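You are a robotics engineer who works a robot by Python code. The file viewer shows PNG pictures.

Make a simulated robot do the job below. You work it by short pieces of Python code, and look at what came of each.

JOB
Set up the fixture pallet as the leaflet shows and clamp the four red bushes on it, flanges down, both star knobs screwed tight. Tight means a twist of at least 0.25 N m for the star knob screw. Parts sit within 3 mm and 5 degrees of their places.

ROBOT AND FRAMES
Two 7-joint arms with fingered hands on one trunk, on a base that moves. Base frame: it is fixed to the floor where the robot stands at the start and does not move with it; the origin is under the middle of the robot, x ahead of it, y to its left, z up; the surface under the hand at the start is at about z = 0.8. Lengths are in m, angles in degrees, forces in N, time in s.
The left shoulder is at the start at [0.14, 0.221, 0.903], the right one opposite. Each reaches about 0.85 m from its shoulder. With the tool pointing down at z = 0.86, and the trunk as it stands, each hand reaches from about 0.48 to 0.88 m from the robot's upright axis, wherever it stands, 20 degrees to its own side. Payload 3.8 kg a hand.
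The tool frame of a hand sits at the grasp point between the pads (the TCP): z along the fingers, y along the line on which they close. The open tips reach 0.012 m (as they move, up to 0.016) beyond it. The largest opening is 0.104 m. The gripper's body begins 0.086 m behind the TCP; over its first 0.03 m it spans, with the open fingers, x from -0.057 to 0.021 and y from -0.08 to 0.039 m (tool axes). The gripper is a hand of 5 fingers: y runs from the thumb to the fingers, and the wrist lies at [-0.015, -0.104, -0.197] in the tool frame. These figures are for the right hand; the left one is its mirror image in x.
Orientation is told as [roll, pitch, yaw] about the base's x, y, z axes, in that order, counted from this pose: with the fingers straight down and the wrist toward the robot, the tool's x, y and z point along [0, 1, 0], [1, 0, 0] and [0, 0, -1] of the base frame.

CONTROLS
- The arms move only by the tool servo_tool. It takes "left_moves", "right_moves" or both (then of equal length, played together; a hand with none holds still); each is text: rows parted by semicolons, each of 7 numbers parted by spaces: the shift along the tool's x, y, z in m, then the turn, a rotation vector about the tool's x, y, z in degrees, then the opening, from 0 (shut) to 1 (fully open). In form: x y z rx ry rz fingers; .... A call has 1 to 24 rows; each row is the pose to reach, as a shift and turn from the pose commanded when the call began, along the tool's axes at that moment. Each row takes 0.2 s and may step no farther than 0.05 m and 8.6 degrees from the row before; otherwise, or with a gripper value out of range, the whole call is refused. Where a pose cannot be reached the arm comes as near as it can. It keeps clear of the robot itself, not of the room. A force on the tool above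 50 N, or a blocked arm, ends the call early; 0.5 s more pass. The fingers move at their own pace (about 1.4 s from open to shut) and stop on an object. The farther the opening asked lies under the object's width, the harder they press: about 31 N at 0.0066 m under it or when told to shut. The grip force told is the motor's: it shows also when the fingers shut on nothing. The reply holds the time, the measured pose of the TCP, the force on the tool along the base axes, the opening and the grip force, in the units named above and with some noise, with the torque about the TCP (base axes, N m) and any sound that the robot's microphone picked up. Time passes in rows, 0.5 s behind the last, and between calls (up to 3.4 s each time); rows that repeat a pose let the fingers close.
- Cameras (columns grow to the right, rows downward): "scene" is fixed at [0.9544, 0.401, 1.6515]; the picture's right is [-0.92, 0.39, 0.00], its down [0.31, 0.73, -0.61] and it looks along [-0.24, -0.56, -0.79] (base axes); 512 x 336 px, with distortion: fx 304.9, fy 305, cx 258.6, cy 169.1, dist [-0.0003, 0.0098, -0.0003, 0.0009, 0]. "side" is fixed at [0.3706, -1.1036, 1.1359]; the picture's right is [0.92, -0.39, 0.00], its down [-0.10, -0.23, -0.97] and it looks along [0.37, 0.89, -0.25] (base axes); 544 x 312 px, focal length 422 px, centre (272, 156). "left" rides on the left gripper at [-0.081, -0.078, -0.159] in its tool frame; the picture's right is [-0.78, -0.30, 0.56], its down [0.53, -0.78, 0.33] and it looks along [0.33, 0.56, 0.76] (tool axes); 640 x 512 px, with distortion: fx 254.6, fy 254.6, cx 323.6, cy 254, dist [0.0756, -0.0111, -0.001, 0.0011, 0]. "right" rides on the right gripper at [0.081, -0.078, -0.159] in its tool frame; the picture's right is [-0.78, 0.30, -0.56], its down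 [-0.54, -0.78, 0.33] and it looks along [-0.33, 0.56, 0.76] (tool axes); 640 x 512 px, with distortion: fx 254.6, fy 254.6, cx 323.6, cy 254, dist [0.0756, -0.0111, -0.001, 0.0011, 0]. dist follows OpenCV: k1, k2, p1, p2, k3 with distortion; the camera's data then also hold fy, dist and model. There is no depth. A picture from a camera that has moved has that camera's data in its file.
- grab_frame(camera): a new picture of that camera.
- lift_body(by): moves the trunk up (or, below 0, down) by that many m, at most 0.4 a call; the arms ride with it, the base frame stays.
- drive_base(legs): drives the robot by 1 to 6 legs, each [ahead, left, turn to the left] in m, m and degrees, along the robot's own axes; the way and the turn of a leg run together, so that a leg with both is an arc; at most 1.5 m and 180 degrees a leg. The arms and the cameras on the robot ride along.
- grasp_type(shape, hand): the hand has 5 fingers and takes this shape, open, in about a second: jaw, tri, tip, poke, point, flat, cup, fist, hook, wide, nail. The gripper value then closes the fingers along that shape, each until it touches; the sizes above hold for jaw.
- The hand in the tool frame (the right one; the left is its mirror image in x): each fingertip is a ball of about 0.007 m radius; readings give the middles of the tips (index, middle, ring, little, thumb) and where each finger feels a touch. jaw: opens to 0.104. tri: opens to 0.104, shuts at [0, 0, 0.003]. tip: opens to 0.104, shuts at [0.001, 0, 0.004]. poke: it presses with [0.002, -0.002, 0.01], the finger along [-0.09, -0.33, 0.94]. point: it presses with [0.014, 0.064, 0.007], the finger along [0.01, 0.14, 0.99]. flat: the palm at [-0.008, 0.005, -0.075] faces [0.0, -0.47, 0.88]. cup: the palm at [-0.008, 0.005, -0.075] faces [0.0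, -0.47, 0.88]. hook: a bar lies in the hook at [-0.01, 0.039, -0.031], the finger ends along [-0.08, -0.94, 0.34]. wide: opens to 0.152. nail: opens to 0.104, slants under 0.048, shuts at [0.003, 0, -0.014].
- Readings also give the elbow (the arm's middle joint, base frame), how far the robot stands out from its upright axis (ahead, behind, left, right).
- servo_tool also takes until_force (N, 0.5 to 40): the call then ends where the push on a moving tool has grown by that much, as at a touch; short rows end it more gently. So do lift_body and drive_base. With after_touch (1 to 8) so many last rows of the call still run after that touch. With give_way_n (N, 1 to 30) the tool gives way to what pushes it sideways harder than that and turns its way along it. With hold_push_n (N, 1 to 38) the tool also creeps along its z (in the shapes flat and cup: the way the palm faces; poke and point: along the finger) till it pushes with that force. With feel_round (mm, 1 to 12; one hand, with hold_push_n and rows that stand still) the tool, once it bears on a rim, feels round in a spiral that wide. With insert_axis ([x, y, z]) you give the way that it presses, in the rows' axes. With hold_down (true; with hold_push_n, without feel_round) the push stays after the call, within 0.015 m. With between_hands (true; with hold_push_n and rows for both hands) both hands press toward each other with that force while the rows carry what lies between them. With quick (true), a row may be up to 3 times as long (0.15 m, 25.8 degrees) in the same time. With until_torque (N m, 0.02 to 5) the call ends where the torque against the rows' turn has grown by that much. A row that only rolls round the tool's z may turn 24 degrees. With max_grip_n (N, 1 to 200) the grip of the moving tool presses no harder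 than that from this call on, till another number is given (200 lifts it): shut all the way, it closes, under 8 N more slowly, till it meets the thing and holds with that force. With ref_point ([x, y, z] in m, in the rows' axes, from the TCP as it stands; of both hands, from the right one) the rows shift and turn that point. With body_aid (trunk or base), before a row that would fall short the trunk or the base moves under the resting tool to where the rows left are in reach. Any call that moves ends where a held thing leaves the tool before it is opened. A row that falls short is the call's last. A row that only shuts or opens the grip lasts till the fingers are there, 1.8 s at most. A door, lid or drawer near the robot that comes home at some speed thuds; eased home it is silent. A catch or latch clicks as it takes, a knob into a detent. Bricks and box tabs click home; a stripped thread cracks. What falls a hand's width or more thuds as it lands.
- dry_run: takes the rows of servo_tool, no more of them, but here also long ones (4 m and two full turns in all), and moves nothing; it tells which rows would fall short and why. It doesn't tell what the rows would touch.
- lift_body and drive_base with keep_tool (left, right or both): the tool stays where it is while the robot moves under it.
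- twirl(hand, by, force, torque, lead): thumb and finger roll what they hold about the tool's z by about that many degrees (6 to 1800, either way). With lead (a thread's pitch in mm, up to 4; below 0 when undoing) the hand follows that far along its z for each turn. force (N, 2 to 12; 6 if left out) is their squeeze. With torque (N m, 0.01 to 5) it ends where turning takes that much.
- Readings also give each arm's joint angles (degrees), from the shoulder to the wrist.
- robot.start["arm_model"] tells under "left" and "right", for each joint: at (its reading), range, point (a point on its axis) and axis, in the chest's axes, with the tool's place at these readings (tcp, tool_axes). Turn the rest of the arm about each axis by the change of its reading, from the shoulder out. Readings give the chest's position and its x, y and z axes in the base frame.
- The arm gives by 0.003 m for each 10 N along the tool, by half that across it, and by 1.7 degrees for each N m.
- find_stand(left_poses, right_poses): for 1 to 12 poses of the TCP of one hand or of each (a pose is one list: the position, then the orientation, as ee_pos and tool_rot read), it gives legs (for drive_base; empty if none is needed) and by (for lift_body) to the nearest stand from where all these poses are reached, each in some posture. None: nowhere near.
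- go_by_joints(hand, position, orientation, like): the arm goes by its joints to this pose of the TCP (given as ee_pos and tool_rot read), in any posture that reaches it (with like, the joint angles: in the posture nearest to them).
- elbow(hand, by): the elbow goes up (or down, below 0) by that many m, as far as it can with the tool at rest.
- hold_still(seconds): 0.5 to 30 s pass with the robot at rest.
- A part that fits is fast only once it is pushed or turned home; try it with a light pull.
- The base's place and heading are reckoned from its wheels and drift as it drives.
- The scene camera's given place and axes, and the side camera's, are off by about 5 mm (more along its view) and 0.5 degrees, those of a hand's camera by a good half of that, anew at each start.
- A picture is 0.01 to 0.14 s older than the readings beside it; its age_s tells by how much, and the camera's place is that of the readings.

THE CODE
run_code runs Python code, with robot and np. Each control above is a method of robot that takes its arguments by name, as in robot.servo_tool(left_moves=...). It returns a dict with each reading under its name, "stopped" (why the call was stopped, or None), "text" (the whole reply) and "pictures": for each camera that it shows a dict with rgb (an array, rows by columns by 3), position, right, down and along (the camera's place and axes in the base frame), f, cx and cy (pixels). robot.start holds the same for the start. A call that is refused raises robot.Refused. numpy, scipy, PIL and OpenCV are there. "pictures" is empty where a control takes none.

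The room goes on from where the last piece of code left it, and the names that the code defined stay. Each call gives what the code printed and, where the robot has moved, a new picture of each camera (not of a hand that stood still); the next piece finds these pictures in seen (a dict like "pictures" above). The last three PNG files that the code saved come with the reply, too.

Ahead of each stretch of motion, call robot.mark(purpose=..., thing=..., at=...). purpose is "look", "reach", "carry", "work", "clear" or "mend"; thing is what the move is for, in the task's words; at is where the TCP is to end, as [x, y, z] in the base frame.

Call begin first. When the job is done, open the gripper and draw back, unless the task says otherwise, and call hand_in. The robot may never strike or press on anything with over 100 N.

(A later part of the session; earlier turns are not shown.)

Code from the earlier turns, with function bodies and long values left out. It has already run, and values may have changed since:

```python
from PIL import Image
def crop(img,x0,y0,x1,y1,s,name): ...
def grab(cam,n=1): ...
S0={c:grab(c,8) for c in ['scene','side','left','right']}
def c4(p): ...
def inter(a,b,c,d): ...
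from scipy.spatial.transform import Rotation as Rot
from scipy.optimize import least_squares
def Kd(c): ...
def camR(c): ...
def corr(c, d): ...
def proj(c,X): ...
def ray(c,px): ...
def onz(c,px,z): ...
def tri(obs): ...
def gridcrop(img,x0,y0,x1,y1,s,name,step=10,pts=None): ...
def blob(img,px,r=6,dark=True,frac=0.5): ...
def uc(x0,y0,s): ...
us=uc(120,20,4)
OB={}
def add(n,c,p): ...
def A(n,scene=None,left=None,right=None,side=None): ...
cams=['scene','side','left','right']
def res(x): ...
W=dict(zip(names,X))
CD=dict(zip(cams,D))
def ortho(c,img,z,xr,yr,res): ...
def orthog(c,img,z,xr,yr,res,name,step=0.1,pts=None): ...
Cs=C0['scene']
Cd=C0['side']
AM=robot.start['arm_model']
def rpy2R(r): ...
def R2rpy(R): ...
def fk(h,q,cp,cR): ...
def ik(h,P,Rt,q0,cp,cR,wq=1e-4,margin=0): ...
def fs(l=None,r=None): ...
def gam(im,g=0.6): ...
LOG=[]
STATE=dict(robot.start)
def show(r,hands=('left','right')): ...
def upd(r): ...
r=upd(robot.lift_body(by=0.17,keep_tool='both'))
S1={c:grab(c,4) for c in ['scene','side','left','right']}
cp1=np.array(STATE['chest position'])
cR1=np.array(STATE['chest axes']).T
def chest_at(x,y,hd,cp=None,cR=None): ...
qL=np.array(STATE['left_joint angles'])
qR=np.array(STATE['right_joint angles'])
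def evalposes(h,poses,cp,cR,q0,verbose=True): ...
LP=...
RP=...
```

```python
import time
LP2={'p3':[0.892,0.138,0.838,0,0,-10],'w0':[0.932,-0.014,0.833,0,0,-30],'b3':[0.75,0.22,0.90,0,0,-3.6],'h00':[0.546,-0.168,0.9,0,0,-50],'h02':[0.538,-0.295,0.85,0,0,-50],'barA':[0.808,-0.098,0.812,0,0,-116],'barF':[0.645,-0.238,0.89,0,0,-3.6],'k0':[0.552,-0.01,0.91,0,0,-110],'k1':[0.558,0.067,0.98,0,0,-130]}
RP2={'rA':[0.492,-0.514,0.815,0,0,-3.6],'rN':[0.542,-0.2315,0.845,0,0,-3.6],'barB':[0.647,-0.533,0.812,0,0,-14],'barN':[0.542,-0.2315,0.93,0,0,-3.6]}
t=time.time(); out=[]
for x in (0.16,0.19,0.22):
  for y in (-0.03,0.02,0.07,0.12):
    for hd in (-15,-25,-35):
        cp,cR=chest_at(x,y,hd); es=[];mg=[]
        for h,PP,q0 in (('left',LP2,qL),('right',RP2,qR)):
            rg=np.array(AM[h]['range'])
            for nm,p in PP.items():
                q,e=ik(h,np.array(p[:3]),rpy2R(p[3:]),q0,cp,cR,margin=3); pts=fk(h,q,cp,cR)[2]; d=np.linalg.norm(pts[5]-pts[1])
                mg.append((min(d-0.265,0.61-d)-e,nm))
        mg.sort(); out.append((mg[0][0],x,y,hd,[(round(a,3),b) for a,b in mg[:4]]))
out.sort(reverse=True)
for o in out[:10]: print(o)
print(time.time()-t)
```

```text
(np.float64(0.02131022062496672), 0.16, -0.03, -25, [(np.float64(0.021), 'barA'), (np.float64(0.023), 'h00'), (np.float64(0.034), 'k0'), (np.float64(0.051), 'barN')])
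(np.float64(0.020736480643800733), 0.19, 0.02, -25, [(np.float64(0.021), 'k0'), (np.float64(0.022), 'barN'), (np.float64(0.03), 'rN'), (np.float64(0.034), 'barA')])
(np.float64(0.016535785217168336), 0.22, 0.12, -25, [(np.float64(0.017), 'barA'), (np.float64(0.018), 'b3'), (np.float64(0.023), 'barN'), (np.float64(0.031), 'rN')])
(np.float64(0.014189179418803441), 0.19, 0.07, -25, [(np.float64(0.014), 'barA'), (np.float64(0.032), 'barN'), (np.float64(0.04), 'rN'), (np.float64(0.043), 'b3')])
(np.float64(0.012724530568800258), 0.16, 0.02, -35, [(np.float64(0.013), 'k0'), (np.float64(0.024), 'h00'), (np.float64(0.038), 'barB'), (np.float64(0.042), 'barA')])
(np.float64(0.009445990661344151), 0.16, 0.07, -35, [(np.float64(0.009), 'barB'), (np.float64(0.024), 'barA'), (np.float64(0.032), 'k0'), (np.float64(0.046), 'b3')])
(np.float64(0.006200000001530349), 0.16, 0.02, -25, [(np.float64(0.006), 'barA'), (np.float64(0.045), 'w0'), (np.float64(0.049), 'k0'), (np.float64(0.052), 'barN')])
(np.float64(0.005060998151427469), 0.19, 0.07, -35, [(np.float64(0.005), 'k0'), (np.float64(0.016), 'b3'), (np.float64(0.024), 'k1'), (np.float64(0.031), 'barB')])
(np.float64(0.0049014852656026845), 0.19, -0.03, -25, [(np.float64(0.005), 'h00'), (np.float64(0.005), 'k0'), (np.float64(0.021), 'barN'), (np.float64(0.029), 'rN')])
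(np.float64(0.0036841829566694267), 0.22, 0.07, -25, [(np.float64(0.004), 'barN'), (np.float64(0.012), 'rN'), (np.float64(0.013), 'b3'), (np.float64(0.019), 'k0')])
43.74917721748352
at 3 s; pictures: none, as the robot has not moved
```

```python
def leg_to(x,y,hd):
    x0,y0,h0=STATE['robot x, y, heading']; dh=hd-h0; a=np.radians(h0+dh/2)
    d=np.array([[np.cos(a),np.sin(a)],[-np.sin(a),np.cos(a)]])@np.array([x-x0,y-y0])/np.sinc(np.radians(dh/2)/np.pi)
    return [float(d[0]),float(d[1]),float(dh)]
lg=leg_to(0.19,0.02,-25); print(lg)
robot.mark(purpose='reach',thing='dowel pins',at=[0.726,-0.088,1.057])
r=upd(robot.drive_base(legs=[lg])); show(r)
```

```text
[0.18312646147934966, 0.06142274396710978, -25.2]
t 5.5 stopped: None
   left_ee_pos: [0.7286, -0.0692, 1.0596]
   left_tool_rot: [0.0, 0.0, -23.4]
   left_force: [-1.0, 0.3, -0.6]
   left_ft_torque: [-0.02, -0.05, 0.02]
   left_finger_gap: 0.1036
   left_gripper_force: 0.1
   left_shape: jaw
   left_fingertips: [[-0.0062, 0.0572, 0.0031], [0.0117, 0.0589, 0.0039], [0.0278, 0.0604, -0.001], [0.0431, 0.057, -0.0183], [-0.0002, -0.0594, 0.0013]]
   left_joint angles: [110.0, 47.8, -76.7, 111.1, 70.6, -89.6, 61.2]
   left_elbow: [0.6094, 0.297, 1.1594]
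   right_ee_pos: [0.5371, -0.4154, 1.0602]
   right_tool_rot: [0.0, -0.1, -23.3]
   right_force: [0.5, -0.1, 0.5]
   right_ft_torque: [0.01, -0.03, 0.0]
   right_finger_gap: 0.1037
   right_gripper_force: 0.1
   right_shape: jaw
   right_fingertips: [[0.0065, 0.0586, 0.0032], [-0.0101, 0.0583, 0.0042], [-0.028, 0.0586, -0.0003], [-0.0428, 0.0567, -0.0189], [0.0002, -0.0587, 0.0024]]
   right_joint angles: [113.1, 74.2, -78.1, 120.6, -101.3, 83.6, -133.7]
   right_elbow: [0.1481, -0.4944, 1.143]
   trunk travel left (down, up): [-0.195, 0.262]
   robot x, y, heading: [0.1924, 0.0217, -23.3]
   stands out: [0.606, 0.352, 0.488, 0.564]
   chest position: [0.2103, 0.0134, 1.1214]
   chest axes: [[0.9035, -0.3902, -0.1776], [0.3965, 0.918, 0.0003], [0.1629, -0.0707, 0.9841]]
at 5 s; pictures: scene, right, left, side
```

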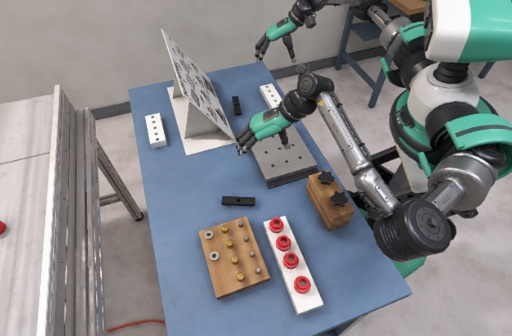

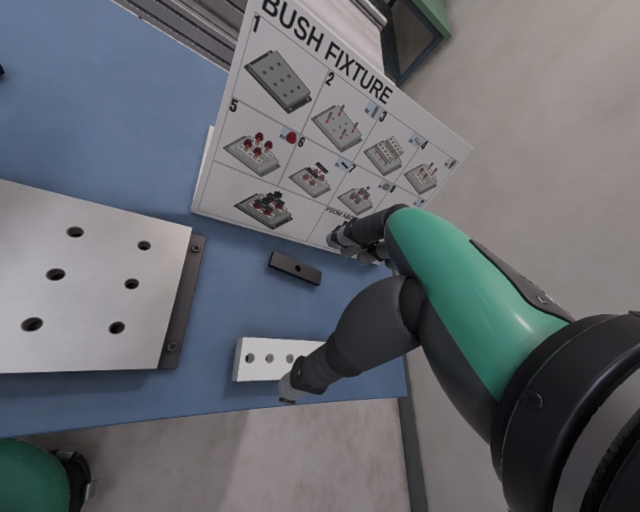

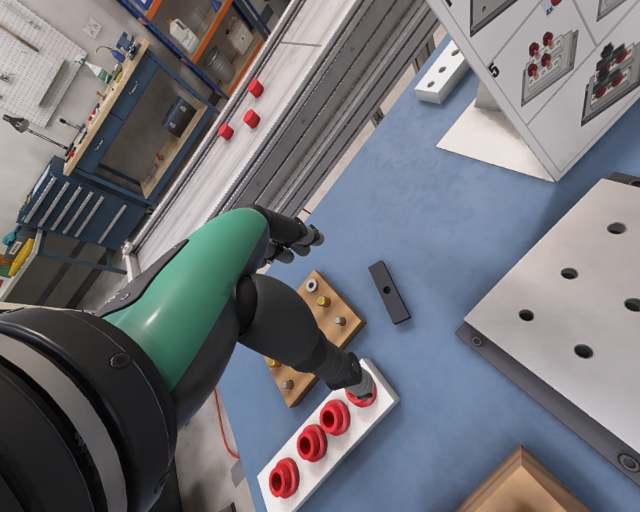

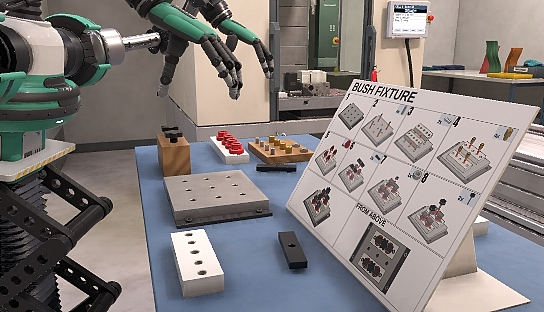

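```python
rs=[robot.grab_frame(camera='left') for i in range(6)]
print(rs[0].keys()); print(rs[0]['text'])
for r in rs: p=r['pictures']['left']; print(p['position'],p['along'],p['age_s'],r.get('left_ee_pos'),r.get('time_s'))
print(seen['left']['position'],seen['left']['along'])
S2={c:grab(c,4) for c in ['left','right']}
for h in ('left','right'):
    c=corr(S2[h],CD[h]); gridcrop(S2[h]['rgb'],0,0,640,512,2,f'{h}.png',step=40,pts=proj(c,np.array(list(W.values()))))
```

```text
dict_keys(['stopped', 'text', 'taken', 'pictures'])
taken
[ 0.6261 -0.1131  1.2191] [ 0.6432  0.0852 -0.7609] 0.042 None None
[ 0.6261 -0.1131  1.2191] [ 0.6432  0.0852 -0.7609] 0.042 None None
[ 0.6261 -0.1131  1.2191] [ 0.6432  0.0852 -0.7609] 0.042 None None
[ 0.6261 -0.1131  1.2191] [ 0.6432  0.0852 -0.7609] 0.042 None None
[ 0.6261 -0.1131  1.2191] [ 0.6432  0.0852 -0.7609] 0.042 None None
[ 0.6261 -0.1131  1.2191] [ 0.6432  0.0852 -0.7609] 0.042 None None
[ 0.6261 -0.1131  1.2191] [ 0.6432  0.0852 -0.7609]
at 5 s; pictures: left.png, right.png
```

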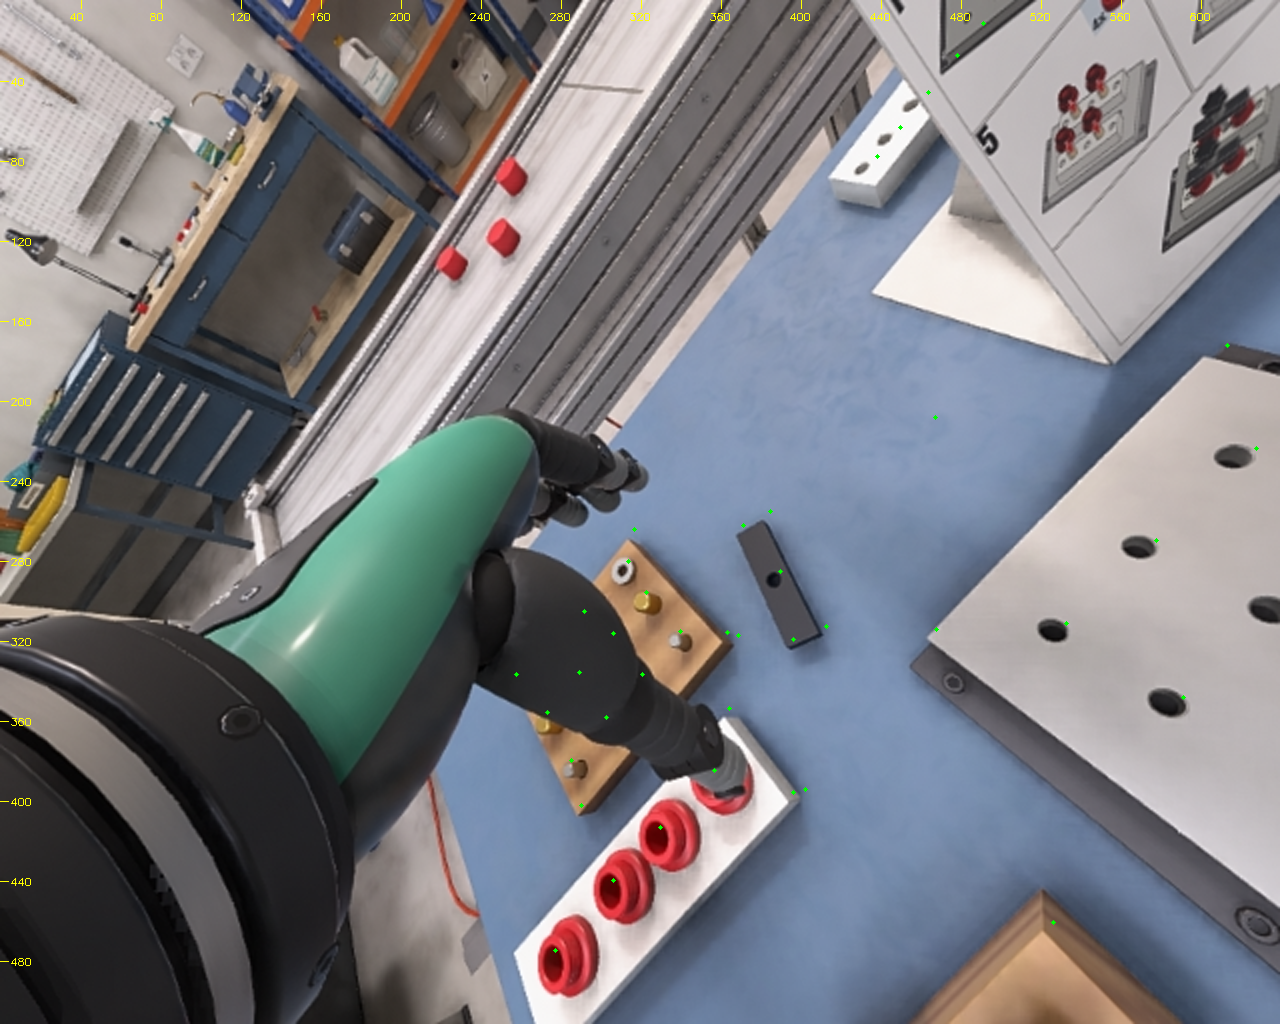

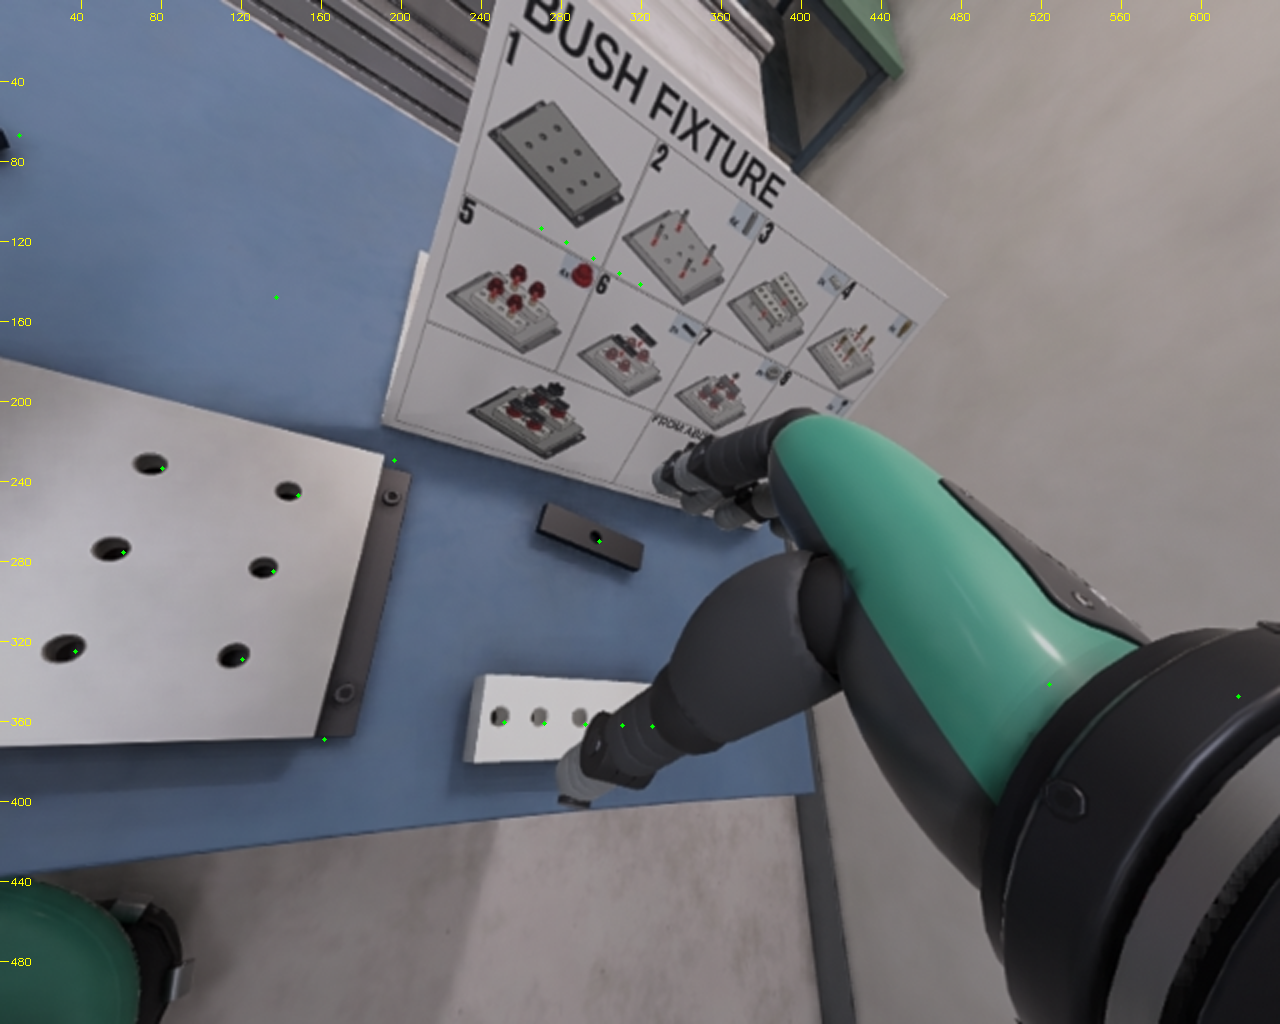

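```python
from scipy.ndimage import map_coordinates, gaussian_filter
from scipy.sparse import lil_matrix
def se2(s):
    return Rot.from_euler('z',s[2]).as_matrix(),np.array([s[0],s[1],0.])
def cam_w(c,s):
    R,t=se2(s); c2=dict(c); c2['position']=R@np.array(c['position'])+t
    for k in('right','down','along'): c2[k]=R@np.array(c[k])
    return c2
ST={0:np.zeros(3),1:np.zeros(3)}; CUR=1
VIEWS=[]
def newview(cam,pic,stand=None,obs=None):
    v=dict(cam=cam,pic=pic,stand=(0 if cam in('scene','side') else (CUR if stand is None else stand)),obs=obs or {},d=np.zeros(6),sig={}); VIEWS.append(v); return v
def vcam(v): return cam_w(corr(corr(v['pic'],CD[v['cam']]),v['d']),ST[v['stand']])
for c in cams: newview(c,S0[c],0,{n:OB[n][c] for n in OB if c in OB[n]})
for i,p in enumerate([(130,387),(135,407),(140,431),(144,456),(149,477)]): VIEWS[0]['obs'][f'rB{i}']=blob(S0['scene']['rgb'],us(*p),3)[0]
def sample(c,g,Pw):
    uv=proj(c,Pw.reshape(-1,3)); return map_coordinates(g,[uv[:,1],uv[:,0]],order=3,mode='nearest',prefilter=False).reshape(Pw.shape[:-1])
def chan(pic,ch):
    f=pic.get('f32',pic['rgb']).astype(np.float32)
    if isinstance(ch,str): return f.mean(2)
    return f@np.array(ch,np.float32)
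def circ(c,pic,X,r0,sign=1,search=0.006,ch='g',band=0.002,fixr=False,arc=None):
    # sign=+1: brighter outside
    g=chan(pic,ch); X=np.array(X,float); th=np.linspace(0,2*np.pi,48,endpoint=False)
    if arc is not None: th=np.radians(np.linspace(arc[0],arc[1],40))
    U=np.stack([np.cos(th),np.sin(th),0*th],1)
    if search>0:
        o=np.arange(-search,search+1e-9,0.0005); G=np.stack([*np.meshgrid(o,o),np.zeros((len(o),len(o)))],-1).reshape(-1,3)
        dd=sign*(sample(c,g,X+G[:,None]+U*(r0+0.0012))-sample(c,g,X+G[:,None]+U*(r0-0.0012)))
        sc=(np.sign(dd)*np.sqrt(abs(dd))).mean(1); X=X+G[sc.argmax()]
    r=r0
    for it in range(3):
        rr=np.arange(r-band,r+band,0.00005); I=sample(c,g,X+U[:,None]*rr[None,:,None])
        gr=sign*np.gradient(I,axis=1); k=gr.argmax(1); w=gr.max(1); ok=(k>1)&(k<len(rr)-2)&(w>0.2*np.median(w))
        if ok.sum()<10: return None
        Pp=(X+U*rr[k][:,None])[ok,:2]; ww=np.sqrt(np.clip(w[ok]/np.median(w[ok]),0,1))
        s=least_squares(lambda a:np.r_[ww*(np.linalg.norm(Pp-a[:2],axis=1)-a[2])*1000,(a[2]-r0)*(1e5 if fixr else 300)],[*X[:2],r],loss='cauchy',f_scale=0.15,x_scale=1e-3)
        X[:2]=s.x[:2]; r=s.x[2]
    return X,r,np.median(abs(s.fun[:-1])),ok.mean()
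FLAT=[[f'h{i}{j}' for i in range(3) for j in range(3)]+[f'pal_c{i}' for i in range(4)],['d0','d1','d2','d3'],['p0','p1','p2','p3'],['b0','b1','b2','b3'],[f'tray_c{i}' for i in range(4)],[f'rA{i}' for i in range(5)]+[f'rB{i}' for i in range(5)],['wb_c0b','tray_c0b'],['barA','barB'],['w0','w1']]
def BA(verbose=True,vs=(0.0004,0.06)):
    names=[n for n in W if any(n in v['obs'] for v in VIEWS)]; ix={n:i for i,n in enumerate(names)}
    sts=[s for s in ST if s!=0]; hv=[v for v in VIEWS if v['cam'] in('left','right')]
    o1=24; o2=o1+3*len(sts); o3=o2+6*len(hv)
    x0=np.r_[np.concatenate([CD[c] for c in cams]),np.concatenate([ST[s] for s in sts]),np.concatenate([v['d'] for v in hv]),np.concatenate([W[n] for n in names])]
    X00=x0[o3:].copy()
    def setx(x):
        for i,c in enumerate(cams): CD[c]=x[6*i:6*i+6].copy()
        for i,s in enumerate(sts): ST[s]=x[o1+3*i:o1+3*i+3].copy()
        for i,v in enumerate(hv): v['d']=x[o2+6*i:o2+6*i+6].copy()
        return x[o3:].reshape(-1,3)
    blocks=[]
    for v in VIEWS:
        if not v['obs']: continue
        ns=list(v['obs']); blocks.append((v,np.array([ix[n] for n in ns]),np.array([v['obs'][n] for n in ns]),np.array([v['sig'].get(n,0.35) for n in ns])[:,None]))
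    fl=[np.array([ix[g] for g in grp if g in ix]) for grp in FLAT]; fl=[f for f in fl if len(f)>1]
    pri=np.concatenate([np.r_[[0.004*k]*3,[np.radians(0.4*k)]*3] for k in(1,1,.55,.55)]+[[0.03,0.03,0.05]]*len(sts)+[[vs[0]]*3+[np.radians(vs[1])]*3]*len(hv))
    def f(x):
        X=setx(x); r=[]
        for v,ii,pp,sg in blocks:
            e=((proj(vcam(v),X[ii])-pp)/sg).ravel(); r.append(np.sign(e)*np.sqrt(2*4*(np.sqrt(1+e*e/4)-1)+1e-18))
        r.append(x[:o3]/pri); r.append((x[o3:]-X00)/0.05)
        for ii in fl: r.append((X[ii[1:],2]-X[ii[0],2])/0.0002)
        return np.concatenate(r)
    m=len(f(x0)); Sp=lil_matrix((m,len(x0)),dtype=int); k=0
    for v,ii,pp,sg in blocks:
        n=2*len(ii); ci=cams.index(v['cam']); Sp[k:k+n,6*ci:6*ci+6]=1
        if v['stand']!=0: j=o1+3*sts.index(v['stand']); Sp[k:k+n,j:j+3]=1
        for j,u in enumerate(hv):
            if u is v: Sp[k:k+n,o2+6*j:o2+6*j+6]=1
        for a,i in enumerate(ii): Sp[k+2*a:k+2*a+2,o3+3*i:o3+3*i+3]=1
        k+=n
    for i in range(len(x0)): Sp[k+i,i]=1
    k+=len(x0)
    for ii in fl:
        for i in ii[1:]: Sp[k,o3+3*i+2]=1; Sp[k,o3+3*ii[0]+2]=1; k+=1
    from scipy.optimize._numdiff import approx_derivative, group_columns
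    Sp=Sp.tocsc(); grp=group_columns(Sp); x=x0.copy()
    for it in range(12):
        r=f(x); J=approx_derivative(f,x,method='2-point',abs_step=1e-7,f0=r,sparsity=(Sp,grp)); Hs=(J.T@J).toarray()
        dx=-np.linalg.solve(Hs,J.T@r); a=1
        while a>0.01 and (f(x+a*dx)**2).sum()>(r**2).sum(): a/=2
        x=x+a*dx
        if abs(a*dx).max()<3e-6: break
    X=setx(x); sd=np.sqrt(np.diag(np.linalg.inv(Hs)))
    for n in names: W[n]=X[ix[n]].copy()
    if verbose:
        for i,c in enumerate(cams): print(c,np.round(CD[c][:3]*1000,1),np.round(np.degrees(CD[c][3:]),2),'sd',np.round(sd[6*i:6*i+3]*1000,1),np.round(np.degrees(sd[6*i+3:6*i+6]),2))
        for s in sts: print('stand',s,ST[s][:2]*1000,np.degrees(ST[s][2]))
        for v,ii,pp,sg in blocks[-8:]:
            e=np.linalg.norm(proj(vcam(v),X[ii])-pp,axis=1); print(v['cam'],len(ii),'rms %.2f'%np.sqrt((e**2).mean()),'worst',list(v['obs'])[e.argmax()],round(e.max(),2),'d',np.round(v['d'][:3]*1000,2),np.round(np.degrees(v['d'][3:]),3))
u2=uc(0,0,2)
vl=newview('left',S2['left'],1,{k:u2(*p) for k,p in dict(h22=(1233,456),h21=(1139,547),h20=(1052,630),h10=(1167,702),barA=(773,579),w0=(623,570),rB4=(862,168),rB3=(884,139),rB2=(911,105),pal_c0=(928,636),pal_c3=(1206,356),wb_c0=(795,799),kb_c0=(1043,890),tray_c1=(629,539),tray_c3=(577,812)).items()})
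vr=newview('right',S2['right'],1,{k:u2(*p) for k,p in dict(h21=(150,463),h22=(289,491),h11=(112,548),h12=(264,567),h01=(64,648),h02=(234,655),pal_c3=(385,455),pal_c2=(315,737),barB=(596,537),rA0=(500,716),rA1=(540,716),rA2=(580,716)).items()})
BA()
def refine(v,ns,r0,sign=1,search=0.003,sig=0.2,verbose=True,**kw):
    c=vcam(v); H_,W_=v['pic']['rgb'].shape[:2]
    for n in ns:
        uv=proj(c,W[n])[0]
        if not(10<uv[0]<W_-10 and 10<uv[1]<H_-10): continue
        o=circ(c,v['pic'],W[n],r0,sign,search,**kw)
        if o is None: print(n,'none'); continue
        good=o[2]<0.15 and o[3]>0.7 and abs(o[1]-r0)<0.001
        if verbose: print(v['cam'],n,np.round((o[0]-W[n])[:2]*1000,2),'r %.2f med %.2f ok %.2f'%(o[1]*1000,o[2],o[3]),good)
        if good: v['obs'][n]=proj(c,o[0])[0]; v['sig'][n]=sig
HN=[f'h{i}{j}' for i in range(3) for j in range(3)]
refine(VIEWS[3],HN,0.006); refine(VIEWS[2],['h20'],0.006); refine(vl,HN,0.006); refine(vr,HN,0.006)
BA()
```

```text
scene [ 0.7  1.4 -3.1] [0.09 0.53 0.52] sd [2.5 2.4 2.8] [0.11 0.12 0.12]
side [1.9 0.2 4.4] [-0.24 -0.04  0.01] sd [2.5 2.2 3.1] [0.08 0.12 0.12]
left [-1.1  0.3 -2.5] [-0.49 -0.04  0.19] sd [1.5 1.5 1.4] [0.11 0.12 0.11]
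right [0.5 1.7 2.6] [-0.16  0.04  0.15] sd [1.5 1.5 1.4] [0.11 0.12 0.11]
stand 1 [0.573  2.2927] -0.7452845548274933
scene 53 rms 0.36 worst k0 1.02 d [0. 0. 0.] [0. 0. 0.]
side 45 rms 0.37 worst k0 1.17 d [0. 0. 0.] [0. 0. 0.]
left 35 rms 0.34 worst kb_c1 0.83 d [0.1  0.19 0.49] [-0.054 -0.048  0.015]
right 41 rms 0.26 worst barA_c0 0.69 d [0.1  0.28 0.1 ] [-0.046  0.015 -0.002]
left 15 rms 4.35 worst kb_c0 16.58 d [-0.13 -0.17 -0.57] [ 0.017  0.045 -0.001]
right 12 rms 0.31 worst pal_c2 0.87 d [-0.09 -0.22 -0.01] [ 0.035 -0.012  0.013]
right h00 [ 0.15 -0.12] r 6.56 med 0.05 ok 1.00 True
right h01 [ 0.1  -0.18] r 6.41 med 0.05 ok 1.00 True
right h02 [ 0.06 -0.03] r 6.43 med 0.07 ok 1.00 True
right h10 [ 0.24 -0.49] r 6.42 med 0.10 ok 1.00 True
right h11 [-0.02  0.09] r 6.40 med 0.09 ok 1.00 True
right h12 [-0.13  0.12] r 6.43 med 0.12 ok 1.00 True
right h20 [-0.21 -0.22] r 6.42 med 0.05 ok 1.00 True
right h21 [ 0.24 -0.43] r 6.46 med 0.10 ok 1.00 True
right h22 [-0.4   0.16] r 6.31 med 0.10 ok 1.00 True
left h20 [ 0.41 -0.68] r 6.74 med 0.13 ok 1.00 True
left h10 [0.15 0.44] r 6.51 med 0.10 ok 1.00 True
left h20 [0.1  0.71] r 6.49 med 0.08 ok 1.00 True
left h21 [0.19 0.18] r 6.53 med 0.07 ok 1.00 True
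left h22 [0.09 0.46] r 6.41 med 0.10 ok 1.00 True
right h01 [-0.05  0.1 ] r 6.76 med 0.05 ok 1.00 True
right h02 [0.07 0.1 ] r 6.64 med 0.05 ok 1.00 True
right h11 [-0.25  0.3 ] r 6.67 med 0.08 ok 1.00 True
right h12 [-0.17  0.22] r 6.54 med 0.05 ok 1.00 True
right h21 [-0.04 -0.21] r 6.64 med 0.10 ok 1.00 True
right h22 [-0.23  0.22] r 6.53 med 0.05 ok 1.00 True
scene [ 0.8  1.5 -3.2] [0.09 0.53 0.52] sd [2.5 2.4 2.8] [0.11 0.12 0.12]
side [2.2 0.3 4.2] [-0.24 -0.06  0.04] sd [2.5 2.2 3.1] [0.07 0.12 0.12]
left [-0.7  0.3 -2.5] [-0.51 -0.09  0.21] sd [1.5 1.5 1.4] [0.1  0.12 0.11]
right [0.1 1.4 2.4] [-0.18  0.07  0.15] sd [1.5 1.4 1.4] [0.11 0.11 0.11]
stand 1 [0.4687 1.8312] -0.7372356194910853
scene 53 rms 0.36 worst k0 1.08 d [0. 0. 0.] [0. 0. 0.]
side 45 rms 0.37 worst k0 1.22 d [0. 0. 0.] [0. 0. 0.]
left 35 rms 0.33 worst kb_c1 0.86 d [0.13 0.22 0.55] [-0.047 -0.052  0.028]
right 41 rms 0.25 worst barA_c0 0.66 d [0.09 0.29 0.11] [-0.045  0.02  -0.017]
left 15 rms 4.50 worst kb_c0 17.18 d [-0.15 -0.21 -0.64] [ 0.009  0.046 -0.012]
right 12 rms 0.28 worst pal_c2 0.8 d [-0.09 -0.24 -0.03] [ 0.031 -0.015  0.028]
at 5 s; pictures: none, as the robot has not moved
```

```python
del vl['obs']['kb_c0']; BA()
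# nominal tool->camera
Mx=np.diag([-1,1,1.])
def tc_from(st,pic,h):
    R=rpy2R(st[h+'_tool_rot']); return R.T@(np.array(pic['position'])-np.array(st[h+'_ee_pos'])),R.T@camR(pic)
TCS={'left':[tc_from(robot.start,S0['left'],'left'),tc_from(LOG[0],S1['left'],'left'),tc_from(LOG[1],S2['left'],'left')],'right':[tc_from(robot.start,S0['right'],'right'),tc_from(LOG[0],S1['right'],'right'),tc_from(LOG[1],S2['right'],'right')]}
def calcTC():
    ps=[p for p,R in TCS['left']]+[Mx@p for p,R in TCS['right']]; Rs=[R for p,R in TCS['left']]+[Mx@R@Mx for p,R in TCS['right']]
    p=np.clip(np.mean(ps,0),np.array([-0.081,-0.078,-0.159])-0.0005,np.array([-0.081,-0.078,-0.159])+0.0005); R=Rot.from_matrix(np.array(Rs)).mean().as_matrix()
    print('TC',np.mean(ps,0),np.std(ps,0),len(ps)); return {'left':(p,R),'right':(Mx@p,Mx@R@Mx)}
TC=calcTC(); print(TC['left'][1].T)
def tool_of(pic,h,s=None):
    p,R=TC[h]; Rt=camR(pic)@R.T; P=np.array(pic['position'])-Rt@p
    Rs,t=se2(ST[CUR] if s is None else s); return Rs@P+t,Rs@Rt
def tool(h):
    return tool_of(robot.grab_frame(camera=h)['pictures'][h],h)
def toO(P):
    Rs,t=se2(ST[CUR]); return Rs.T@(np.array(P,float)-t)
def mark(purpose,thing,at): robot.mark(purpose=purpose,thing=thing,at=[round(float(a),4) for a in toO(at)])
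print(tool('left')[0],R2rpy(tool('left')[1]))
mark('reach','dowel pin',W['d0'])
r=upd(robot.grasp_type(shape='tri',hand='left')); show(r,('left',))
```

```text
scene [ 0.8  1.3 -2.9] [0.1  0.53 0.5 ] sd [2.5 2.4 2.8] [0.11 0.12 0.12]
side [2.7 0.2 3.6] [-0.24 -0.08  0.06] sd [2.5 2.2 3.1] [0.07 0.12 0.12]
left [-0.1  0.5 -2.2] [-0.47 -0.13  0.2 ] sd [1.5 1.5 1.4] [0.1  0.12 0.11]
right [-0.   0.9  1.9] [-0.23  0.1   0.14] sd [1.5 1.4 1.4] [0.11 0.11 0.11]
stand 1 [0.2182 1.1325] -0.7001526102344425
scene 53 rms 0.35 worst k0 1.12 d [0. 0. 0.] [0. 0. 0.]
side 45 rms 0.37 worst k0 1.31 d [0. 0. 0.] [0. 0. 0.]
left 35 rms 0.32 worst kb_c1 0.82 d [0.05 0.2  0.48] [-0.041 -0.035  0.022]
right 41 rms 0.24 worst barA_c0 0.65 d [0.1  0.3  0.13] [-0.048  0.026 -0.024]
left 14 rms 0.89 worst wb_c0 3.22 d [-0.05 -0.19 -0.55] [ 0.006  0.025 -0.007]
right 12 rms 0.27 worst pal_c2 0.78 d [-0.1  -0.27 -0.07] [ 0.031 -0.018  0.034]
TC [-0.0812 -0.0783 -0.1597] [0.0006 0.0012 0.0006] 6
[[-0.7761 -0.2973  0.5561]
 [ 0.5355 -0.7765  0.3322]
 [ 0.333   0.5556  0.7619]]
[ 0.7297 -0.0774  1.0597] [  0.0214  -0.0836 -24.0664]
t 6.4 stopped: None
   left_ee_pos: [0.7298, -0.0688, 1.0596]
   left_tool_rot: [0.0, 0.1, -23.3]
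   left_force: [-0.2, -0.5, -0.5]
   left_ft_torque: [0.01, -0.03, -0.01]
   left_finger_gap: 0.102
   left_gripper_force: 0.2
   left_shape: tri
   left_fingertips: [[-0.0085, 0.0581, 0.0028], [0.0089, 0.0586, 0.0039], [0.0251, -0.007, -0.0497], [0.0371, -0.0098, -0.0554], [-0.0002, -0.0594, 0.0013]]
   left_joint angles: [110.0, 47.8, -76.7, 111.2, 70.6, -89.6, 61.3]
   left_elbow: [0.6094, 0.297, 1.1594]
   trunk travel left (down, up): [-0.195, 0.262]
   robot x, y, heading: [0.1923, 0.0217, -23.2]
   stands out: [0.608, 0.352, 0.488, 0.564]
   chest position: [0.2114, 0.0137, 1.1194]
   chest axes: [[0.9034, -0.3894, -0.1793], [0.3959, 0.9183, 0.0], [0.1646, -0.071, 0.9838]]
at 6 s; pictures: scene, side
```

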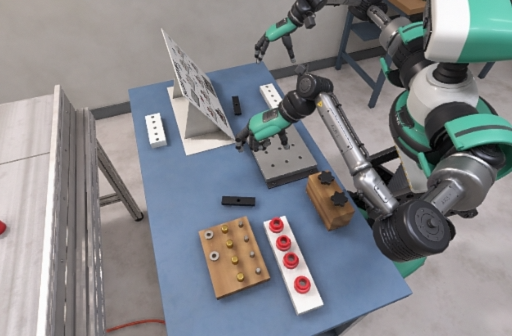

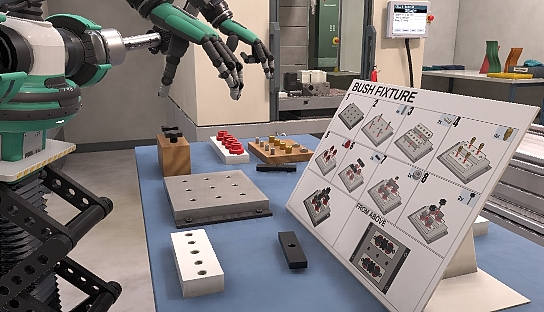

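```python
from scipy.spatial.transform import Slerp
def Y(yaw,roll=0,pitch=0): return rpy2R([roll,pitch,yaw])
GR={'left':1.0,'right':1.0}
def smooth_path(pts,rad=0.05):
    pts=[np.array(p,float) for p in pts]; out=[pts[0]]; key=[0]
    for i in range(1,len(pts)-1):
        a,b,c=pts[i-1],pts[i],pts[i+1]; la=np.linalg.norm(b-a); lc=np.linalg.norm(c-b)
        ra=min(rad,la*(0.7 if i==1 else 0.5)); rc=min(rad,lc*(0.7 if i==len(pts)-2 else 0.5))
        A_=b+(a-b)*ra/max(la,1e-9); C_=b+(c-b)*rc/max(lc,1e-9)
        for k,t in enumerate(np.linspace(0,1,11)):
            out.append((1-t)**2*A_+2*t*(1-t)*b+t*t*C_)
            if k==5: key.append(len(out)-1)
    out.append(pts[-1]); key.append(len(out)-1)
    out=np.array(out); s=np.r_[0,np.cumsum(np.linalg.norm(np.diff(out,axis=0),axis=1)+1e-7)]
    return out,s,s[key]
def plan(P0,R0_,g0,wps,step=0.045,ang=7.8,rad=0.05,ease=True,nmin=1):
    # wps: list of (P,R or None,g or None); None = interpolate, last None = keep
    pts,s,ks=smooth_path([P0]+[w[0] for w in wps],rad)
    kr=[(0,R0_)]+[(k,w[1]) for k,w in zip(ks[1:],wps) if w[1] is not None]
    if kr[-1][0]<ks[-1]: kr.append((ks[-1],kr[-1][1]))
    kg=[(0,g0)]+[(k,w[2]) for k,w in zip(ks[1:],wps) if w[2] is not None]
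    sl=Slerp([k for k,_ in kr],Rot.from_matrix(np.array([R for _,R in kr])))
    ss=np.linspace(0,s[-1],600); ss[-1]=kr[-1][0]; Pp=np.stack([np.interp(ss,s,pts[:,i]) for i in range(3)],1); Rr=sl(ss)
    dl=np.linalg.norm(np.diff(Pp,axis=0),axis=1); da=np.degrees((Rr[1:]*Rr[:-1].inv()).magnitude())
    c=np.r_[0,np.cumsum(np.maximum(dl/step,da/ang)+1e-9)]; T=c[-1]
    if ease and T>1.2:
        n=max(int(np.ceil(T+1.1)),nmin); w=np.ones(n); w[0]=0.55; w[-1]=0.35
    else: n=max(int(np.ceil(T)),nmin); w=np.ones(n)
    u=np.cumsum(w)/w.sum()*T; si=np.clip(np.interp(u,c,ss),0,ss[-1])
    return [(np.array([np.interp(x,s,pts[:,i]) for i in range(3)]),sl(x).as_matrix(),float(np.interp(x,[k for k,_ in kg],[g for _,g in kg]))) for x in si]
def rowtxt(P0,R0_,poses):
    return '; '.join(' '.join('%.5f'%a for a in R0_.T@(P-P0))+' '+' '.join('%.3f'%a for a in np.degrees(Rot.from_matrix(R0_.T@R).as_rotvec()))+' %.4f'%g for P,R,g in poses)
def brief(r,h):
    P,R=tool_of(r['pictures'][h],h) if h in r.get('pictures',{}) else tool(h)
    print(f"t={r['time_s']} stop={r['stopped']} P={P} rpy={np.round(R2rpy(R),1)} F={r[h+'_force']} T={r[h+'_ft_torque']} gap={r[h+'_finger_gap']} gf={r[h+'_gripper_force']} q={r[h+'_joint angles']} elb={r[h+'_elbow']}")
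    known=('time_s','left_ee_pos','left_tool_rot','left_force','left_ft_torque','left_finger_gap','left_gripper_force','left_shape','left_fingertips','left_joint angles','left_elbow','trunk travel left (down, up)','robot x, y, heading','stands out','chest position','chest axes')
    for l in r['text'].split('\n'):
        k=l.split(':')[0].replace('right_','left_')
        if k not in known: print('   |',l)
    if h in r.get('pictures',{}): TCS[h].append(tc_from(r,r['pictures'][h],h))
def dry(h,P0,R0_,poses):
    idx=np.unique(np.linspace(0,len(poses)-1,min(24,len(poses))).round().astype(int))
    return robot.dry_run(**{h+'_moves':rowtxt(P0,R0_,[poses[i] for i in idx])})['text']
def run(h,P0,R0_,poses,quiet=False,**kw):
    for i in range(0,len(poses),24):
        ch=poses[i:i+24]
        r=upd(robot.servo_tool(**{h+'_moves':rowtxt(P0,R0_,ch)},**kw)); GR[h]=ch[-1][2]
        if not quiet: brief(r,h)
        if r['stopped']: break
        P0,R0_=ch[-1][:2]
    return r
def go(h,wps,check=False,step=0.045,ang=7.8,rad=0.05,ease=True,nmin=1,hold=0,**kw):
    P0,R0_=tool(h); poses=plan(P0,R0_,GR[h],wps,step,ang,rad,ease,nmin); poses+=[poses[-1]]*hold
    if check: print(len(poses),'rows;',dry(h,P0,R0_,poses)); return poses
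    return run(h,P0,R0_,poses,**kw)
Z=np.array([0,0,1.])
print(W['d0'])
wps=[(W['d0']+Z*0.10,Y(-35),0.27),(W['d0']+Z*0.035,None,None)]
ps=go('left',wps,check=True)
```

```text
[ 0.8326 -0.0068  0.8422]
7 rows; every row is in reach
left fingertips at the last pose, as now bent (base frame): [[0.874, -0.039, 0.876], [0.885, -0.025, 0.875], [0.839, 0.026, 0.929], [0.845, 0.037, 0.934], [0.782, 0.035, 0.877]]
at 6 s; pictures: scene, side
```

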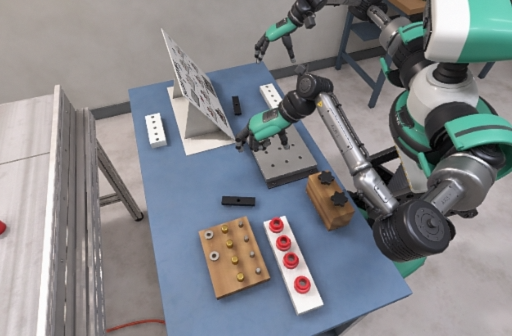

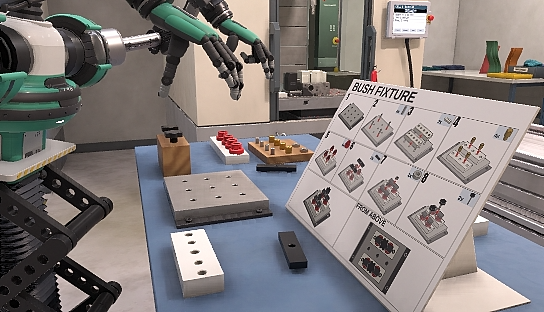

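```python
mark('reach','dowel pin',wps[-1][0])
r=go('left',wps); print(r['left_fingertips'])
pic=grab('left',4); v=newview('left',pic)
gridcrop(pic['rgb'],200,130,480,380,5,'a.png',pts=proj(vcam(v),np.array(list(W.values()))))
```

```text
t=8.9 stop=None P=[ 0.8319 -0.0086  0.8762] rpy=[ -0.2   0.  -34.9] F=[-0.1, 0.4, 0.5] T=[0.0, -0.05, 0.03] gap=0.0268 gf=0.0 q=[90.1, 60.3, -83.6, 101.5, 63.9, -57.2, 36.3] elb=[0.5826, 0.3584, 1.0878]
   | left joints allow a turn about the tool's z of: [120.0, -160.0]
[[-0.0089, 0.0211, 0.0032], [0.0091, 0.021, 0.0039], [0.0251, -0.007, -0.0549], [0.037, -0.0084, -0.0615], [-0.0004, -0.0222, 0.0029]]
at 9 s; pictures: scene, left, side, a.png
```

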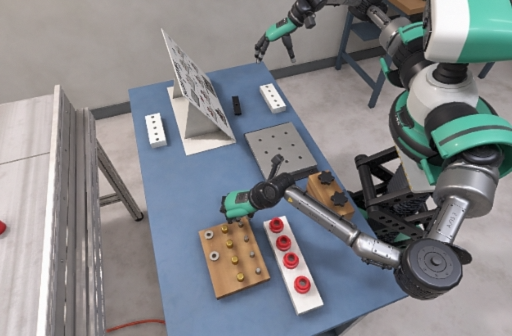

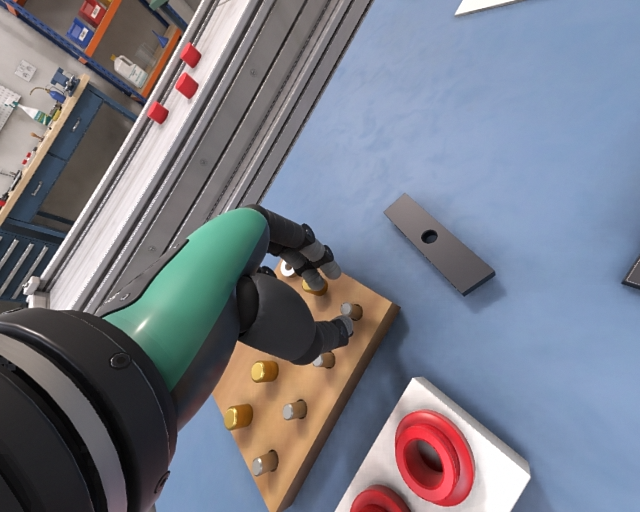

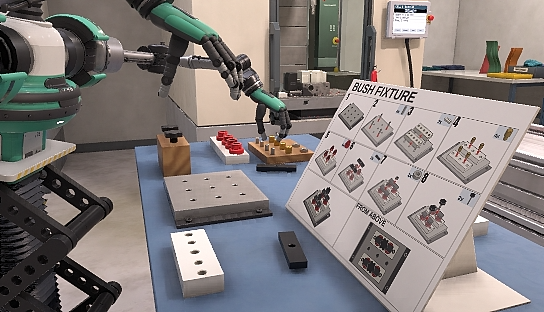

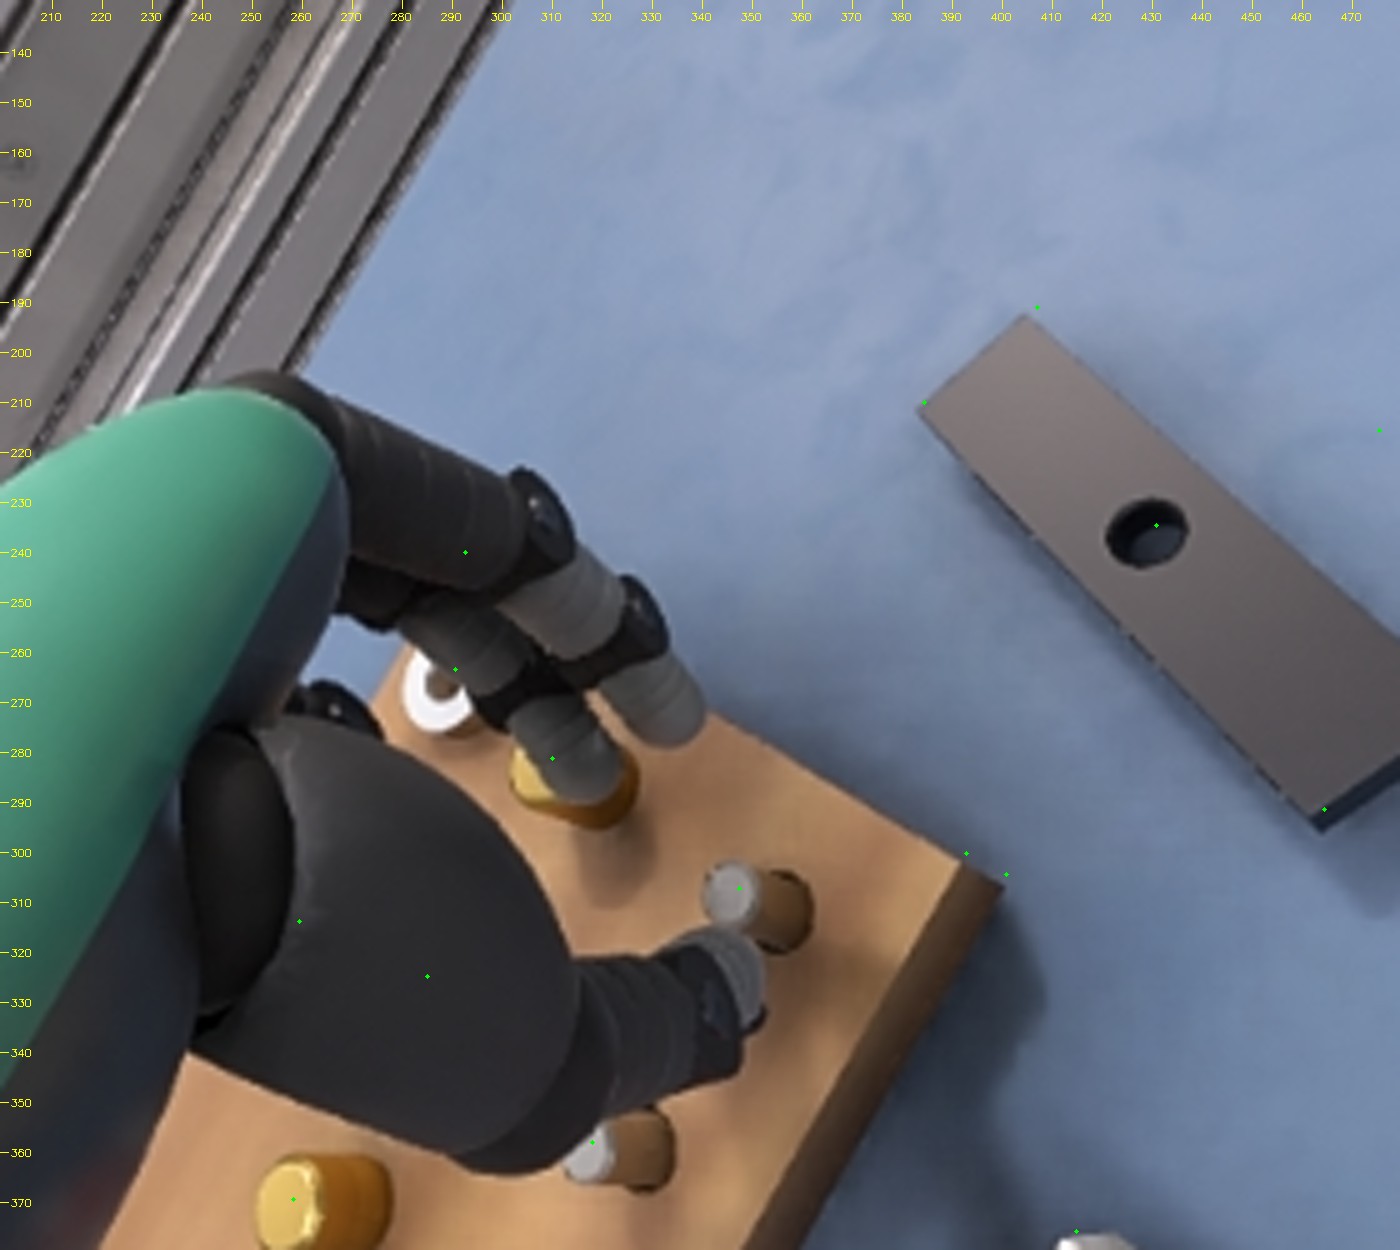

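```python
u5=uc(200,130,5)
v['obs'].update({k:u5(*p) for k,p in dict(barA_c2=(916,409),barA_c1=(1027,313),barA_c3=(1317,820),tray_c0=(963,862),tray_c0b=(1005,886)).items()})
vl['obs'].pop('wb_c0',None)
refine(v,['barA'],0.0065,search=0.004)
refine(v,['d0','d2','d3'],0.0055,sign=-1,ch=(-0.5,0,1),search=0.004,band=0.0015)
refine(v,['p2','p3'],0.008,sign=-1,ch=(0,0.5,0.5),search=0.004,band=0.0015)
refine(v,['b0'],0.0095,sign=1,ch=(1,0,0),search=0.004)
BA()
c=vcam(v)
gridcrop(pic['rgb'],200,290,540,512,4,'a.png',pts=proj(c,np.array(list(W.values()))))
o=[orthog(c,pic['rgb'],z,(0.80,0.92),(-0.04,0.17),0.0002,None,0.01) for z in (W['d0'][2],W['tray_c0'][2])]
Image.fromarray(np.vstack(o)).save('b.png')
for n in ['d0','d1','d2','d3','p0','p1','p2','p3','tray_c0','tray_c0b','h00','h02','h20','h22','b0']: print(n,W[n])
```

```text
left barA [0.86 1.91] r 6.60 med 0.08 ok 1.00 True
left d0 [1.17 1.43] r 4.81 med 0.16 ok 1.00 False
left d2 [0.03 0.98] r 5.49 med 0.21 ok 1.00 False
left d3 [0.27 0.97] r 5.67 med 0.19 ok 1.00 False
left p2 [0.97 2.08] r 7.79 med 0.15 ok 0.90 True
left p3 [-0.33  1.1 ] r 7.83 med 0.39 ok 0.69 False
left b0 [0.62 1.79] r 10.84 med 0.12 ok 1.00 False
scene [ 0.1  1.8 -4.8] [0.06 0.51 0.49] sd [2.4 2.3 2.4] [0.11 0.12 0.12]
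side [3.8 1.  3.2] [-0.19 -0.09  0.03] sd [2.4 2.  2.8] [0.07 0.11 0.12]
left [-0.5  0.3 -1.6] [-0.46 -0.22  0.18] sd [1.4 1.4 1.4] [0.1  0.11 0.1 ]
right [0.  0.1 2.1] [-0.19  0.06  0.15] sd [1.5 1.4 1.4] [0.11 0.11 0.1 ]
stand 1 [0.2792 1.2679] -0.7335043665896717
scene 53 rms 0.35 worst k0 1.19 d [0. 0. 0.] [0. 0. 0.]
side 45 rms 0.38 worst k0 1.37 d [0. 0. 0.] [0. 0. 0.]
left 35 rms 0.32 worst kb_c1 0.78 d [-0.09  0.24  0.38] [-0.041 -0.038  0.022]
right 41 rms 0.27 worst barA_c0 0.65 d [0.21 0.32 0.14] [-0.055  0.038 -0.022]
left 13 rms 0.27 worst tray_c3 0.54 d [-0.18  0.07 -0.47] [-0.02  -0.004 -0.002]
right 12 rms 0.27 worst pal_c2 0.79 d [-0.21 -0.32 -0.07] [ 0.041 -0.034  0.034]
left 7 rms 0.16 worst tray_c0b 0.25 d [ 0.25 -0.3   0.04] [ 0.026  0.026 -0.007]
d0 [ 0.8341 -0.0058  0.8421]
d1 [0.8374 0.0445 0.8421]
d2 [0.8403 0.0943 0.8421]
d3 [0.8429 0.1441 0.8421]
p0 [ 0.8845 -0.008   0.8431]
p1 [0.8869 0.0413 0.8431]
p2 [0.8909 0.0913 0.8431]
p3 [0.8929 0.1406 0.8431]
tray_c0 [ 0.8081 -0.0295  0.8239]
tray_c0b [ 0.8082 -0.0293  0.8017]
h00 [ 0.5463 -0.1668  0.8279]
h02 [ 0.5383 -0.2944  0.8279]
h20 [ 0.6498 -0.1734  0.8279]
h22 [ 0.6421 -0.3007  0.8278]
b0 [0.74   0.0417 0.8547]
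at 9 s; pictures: a.png, b.png
```

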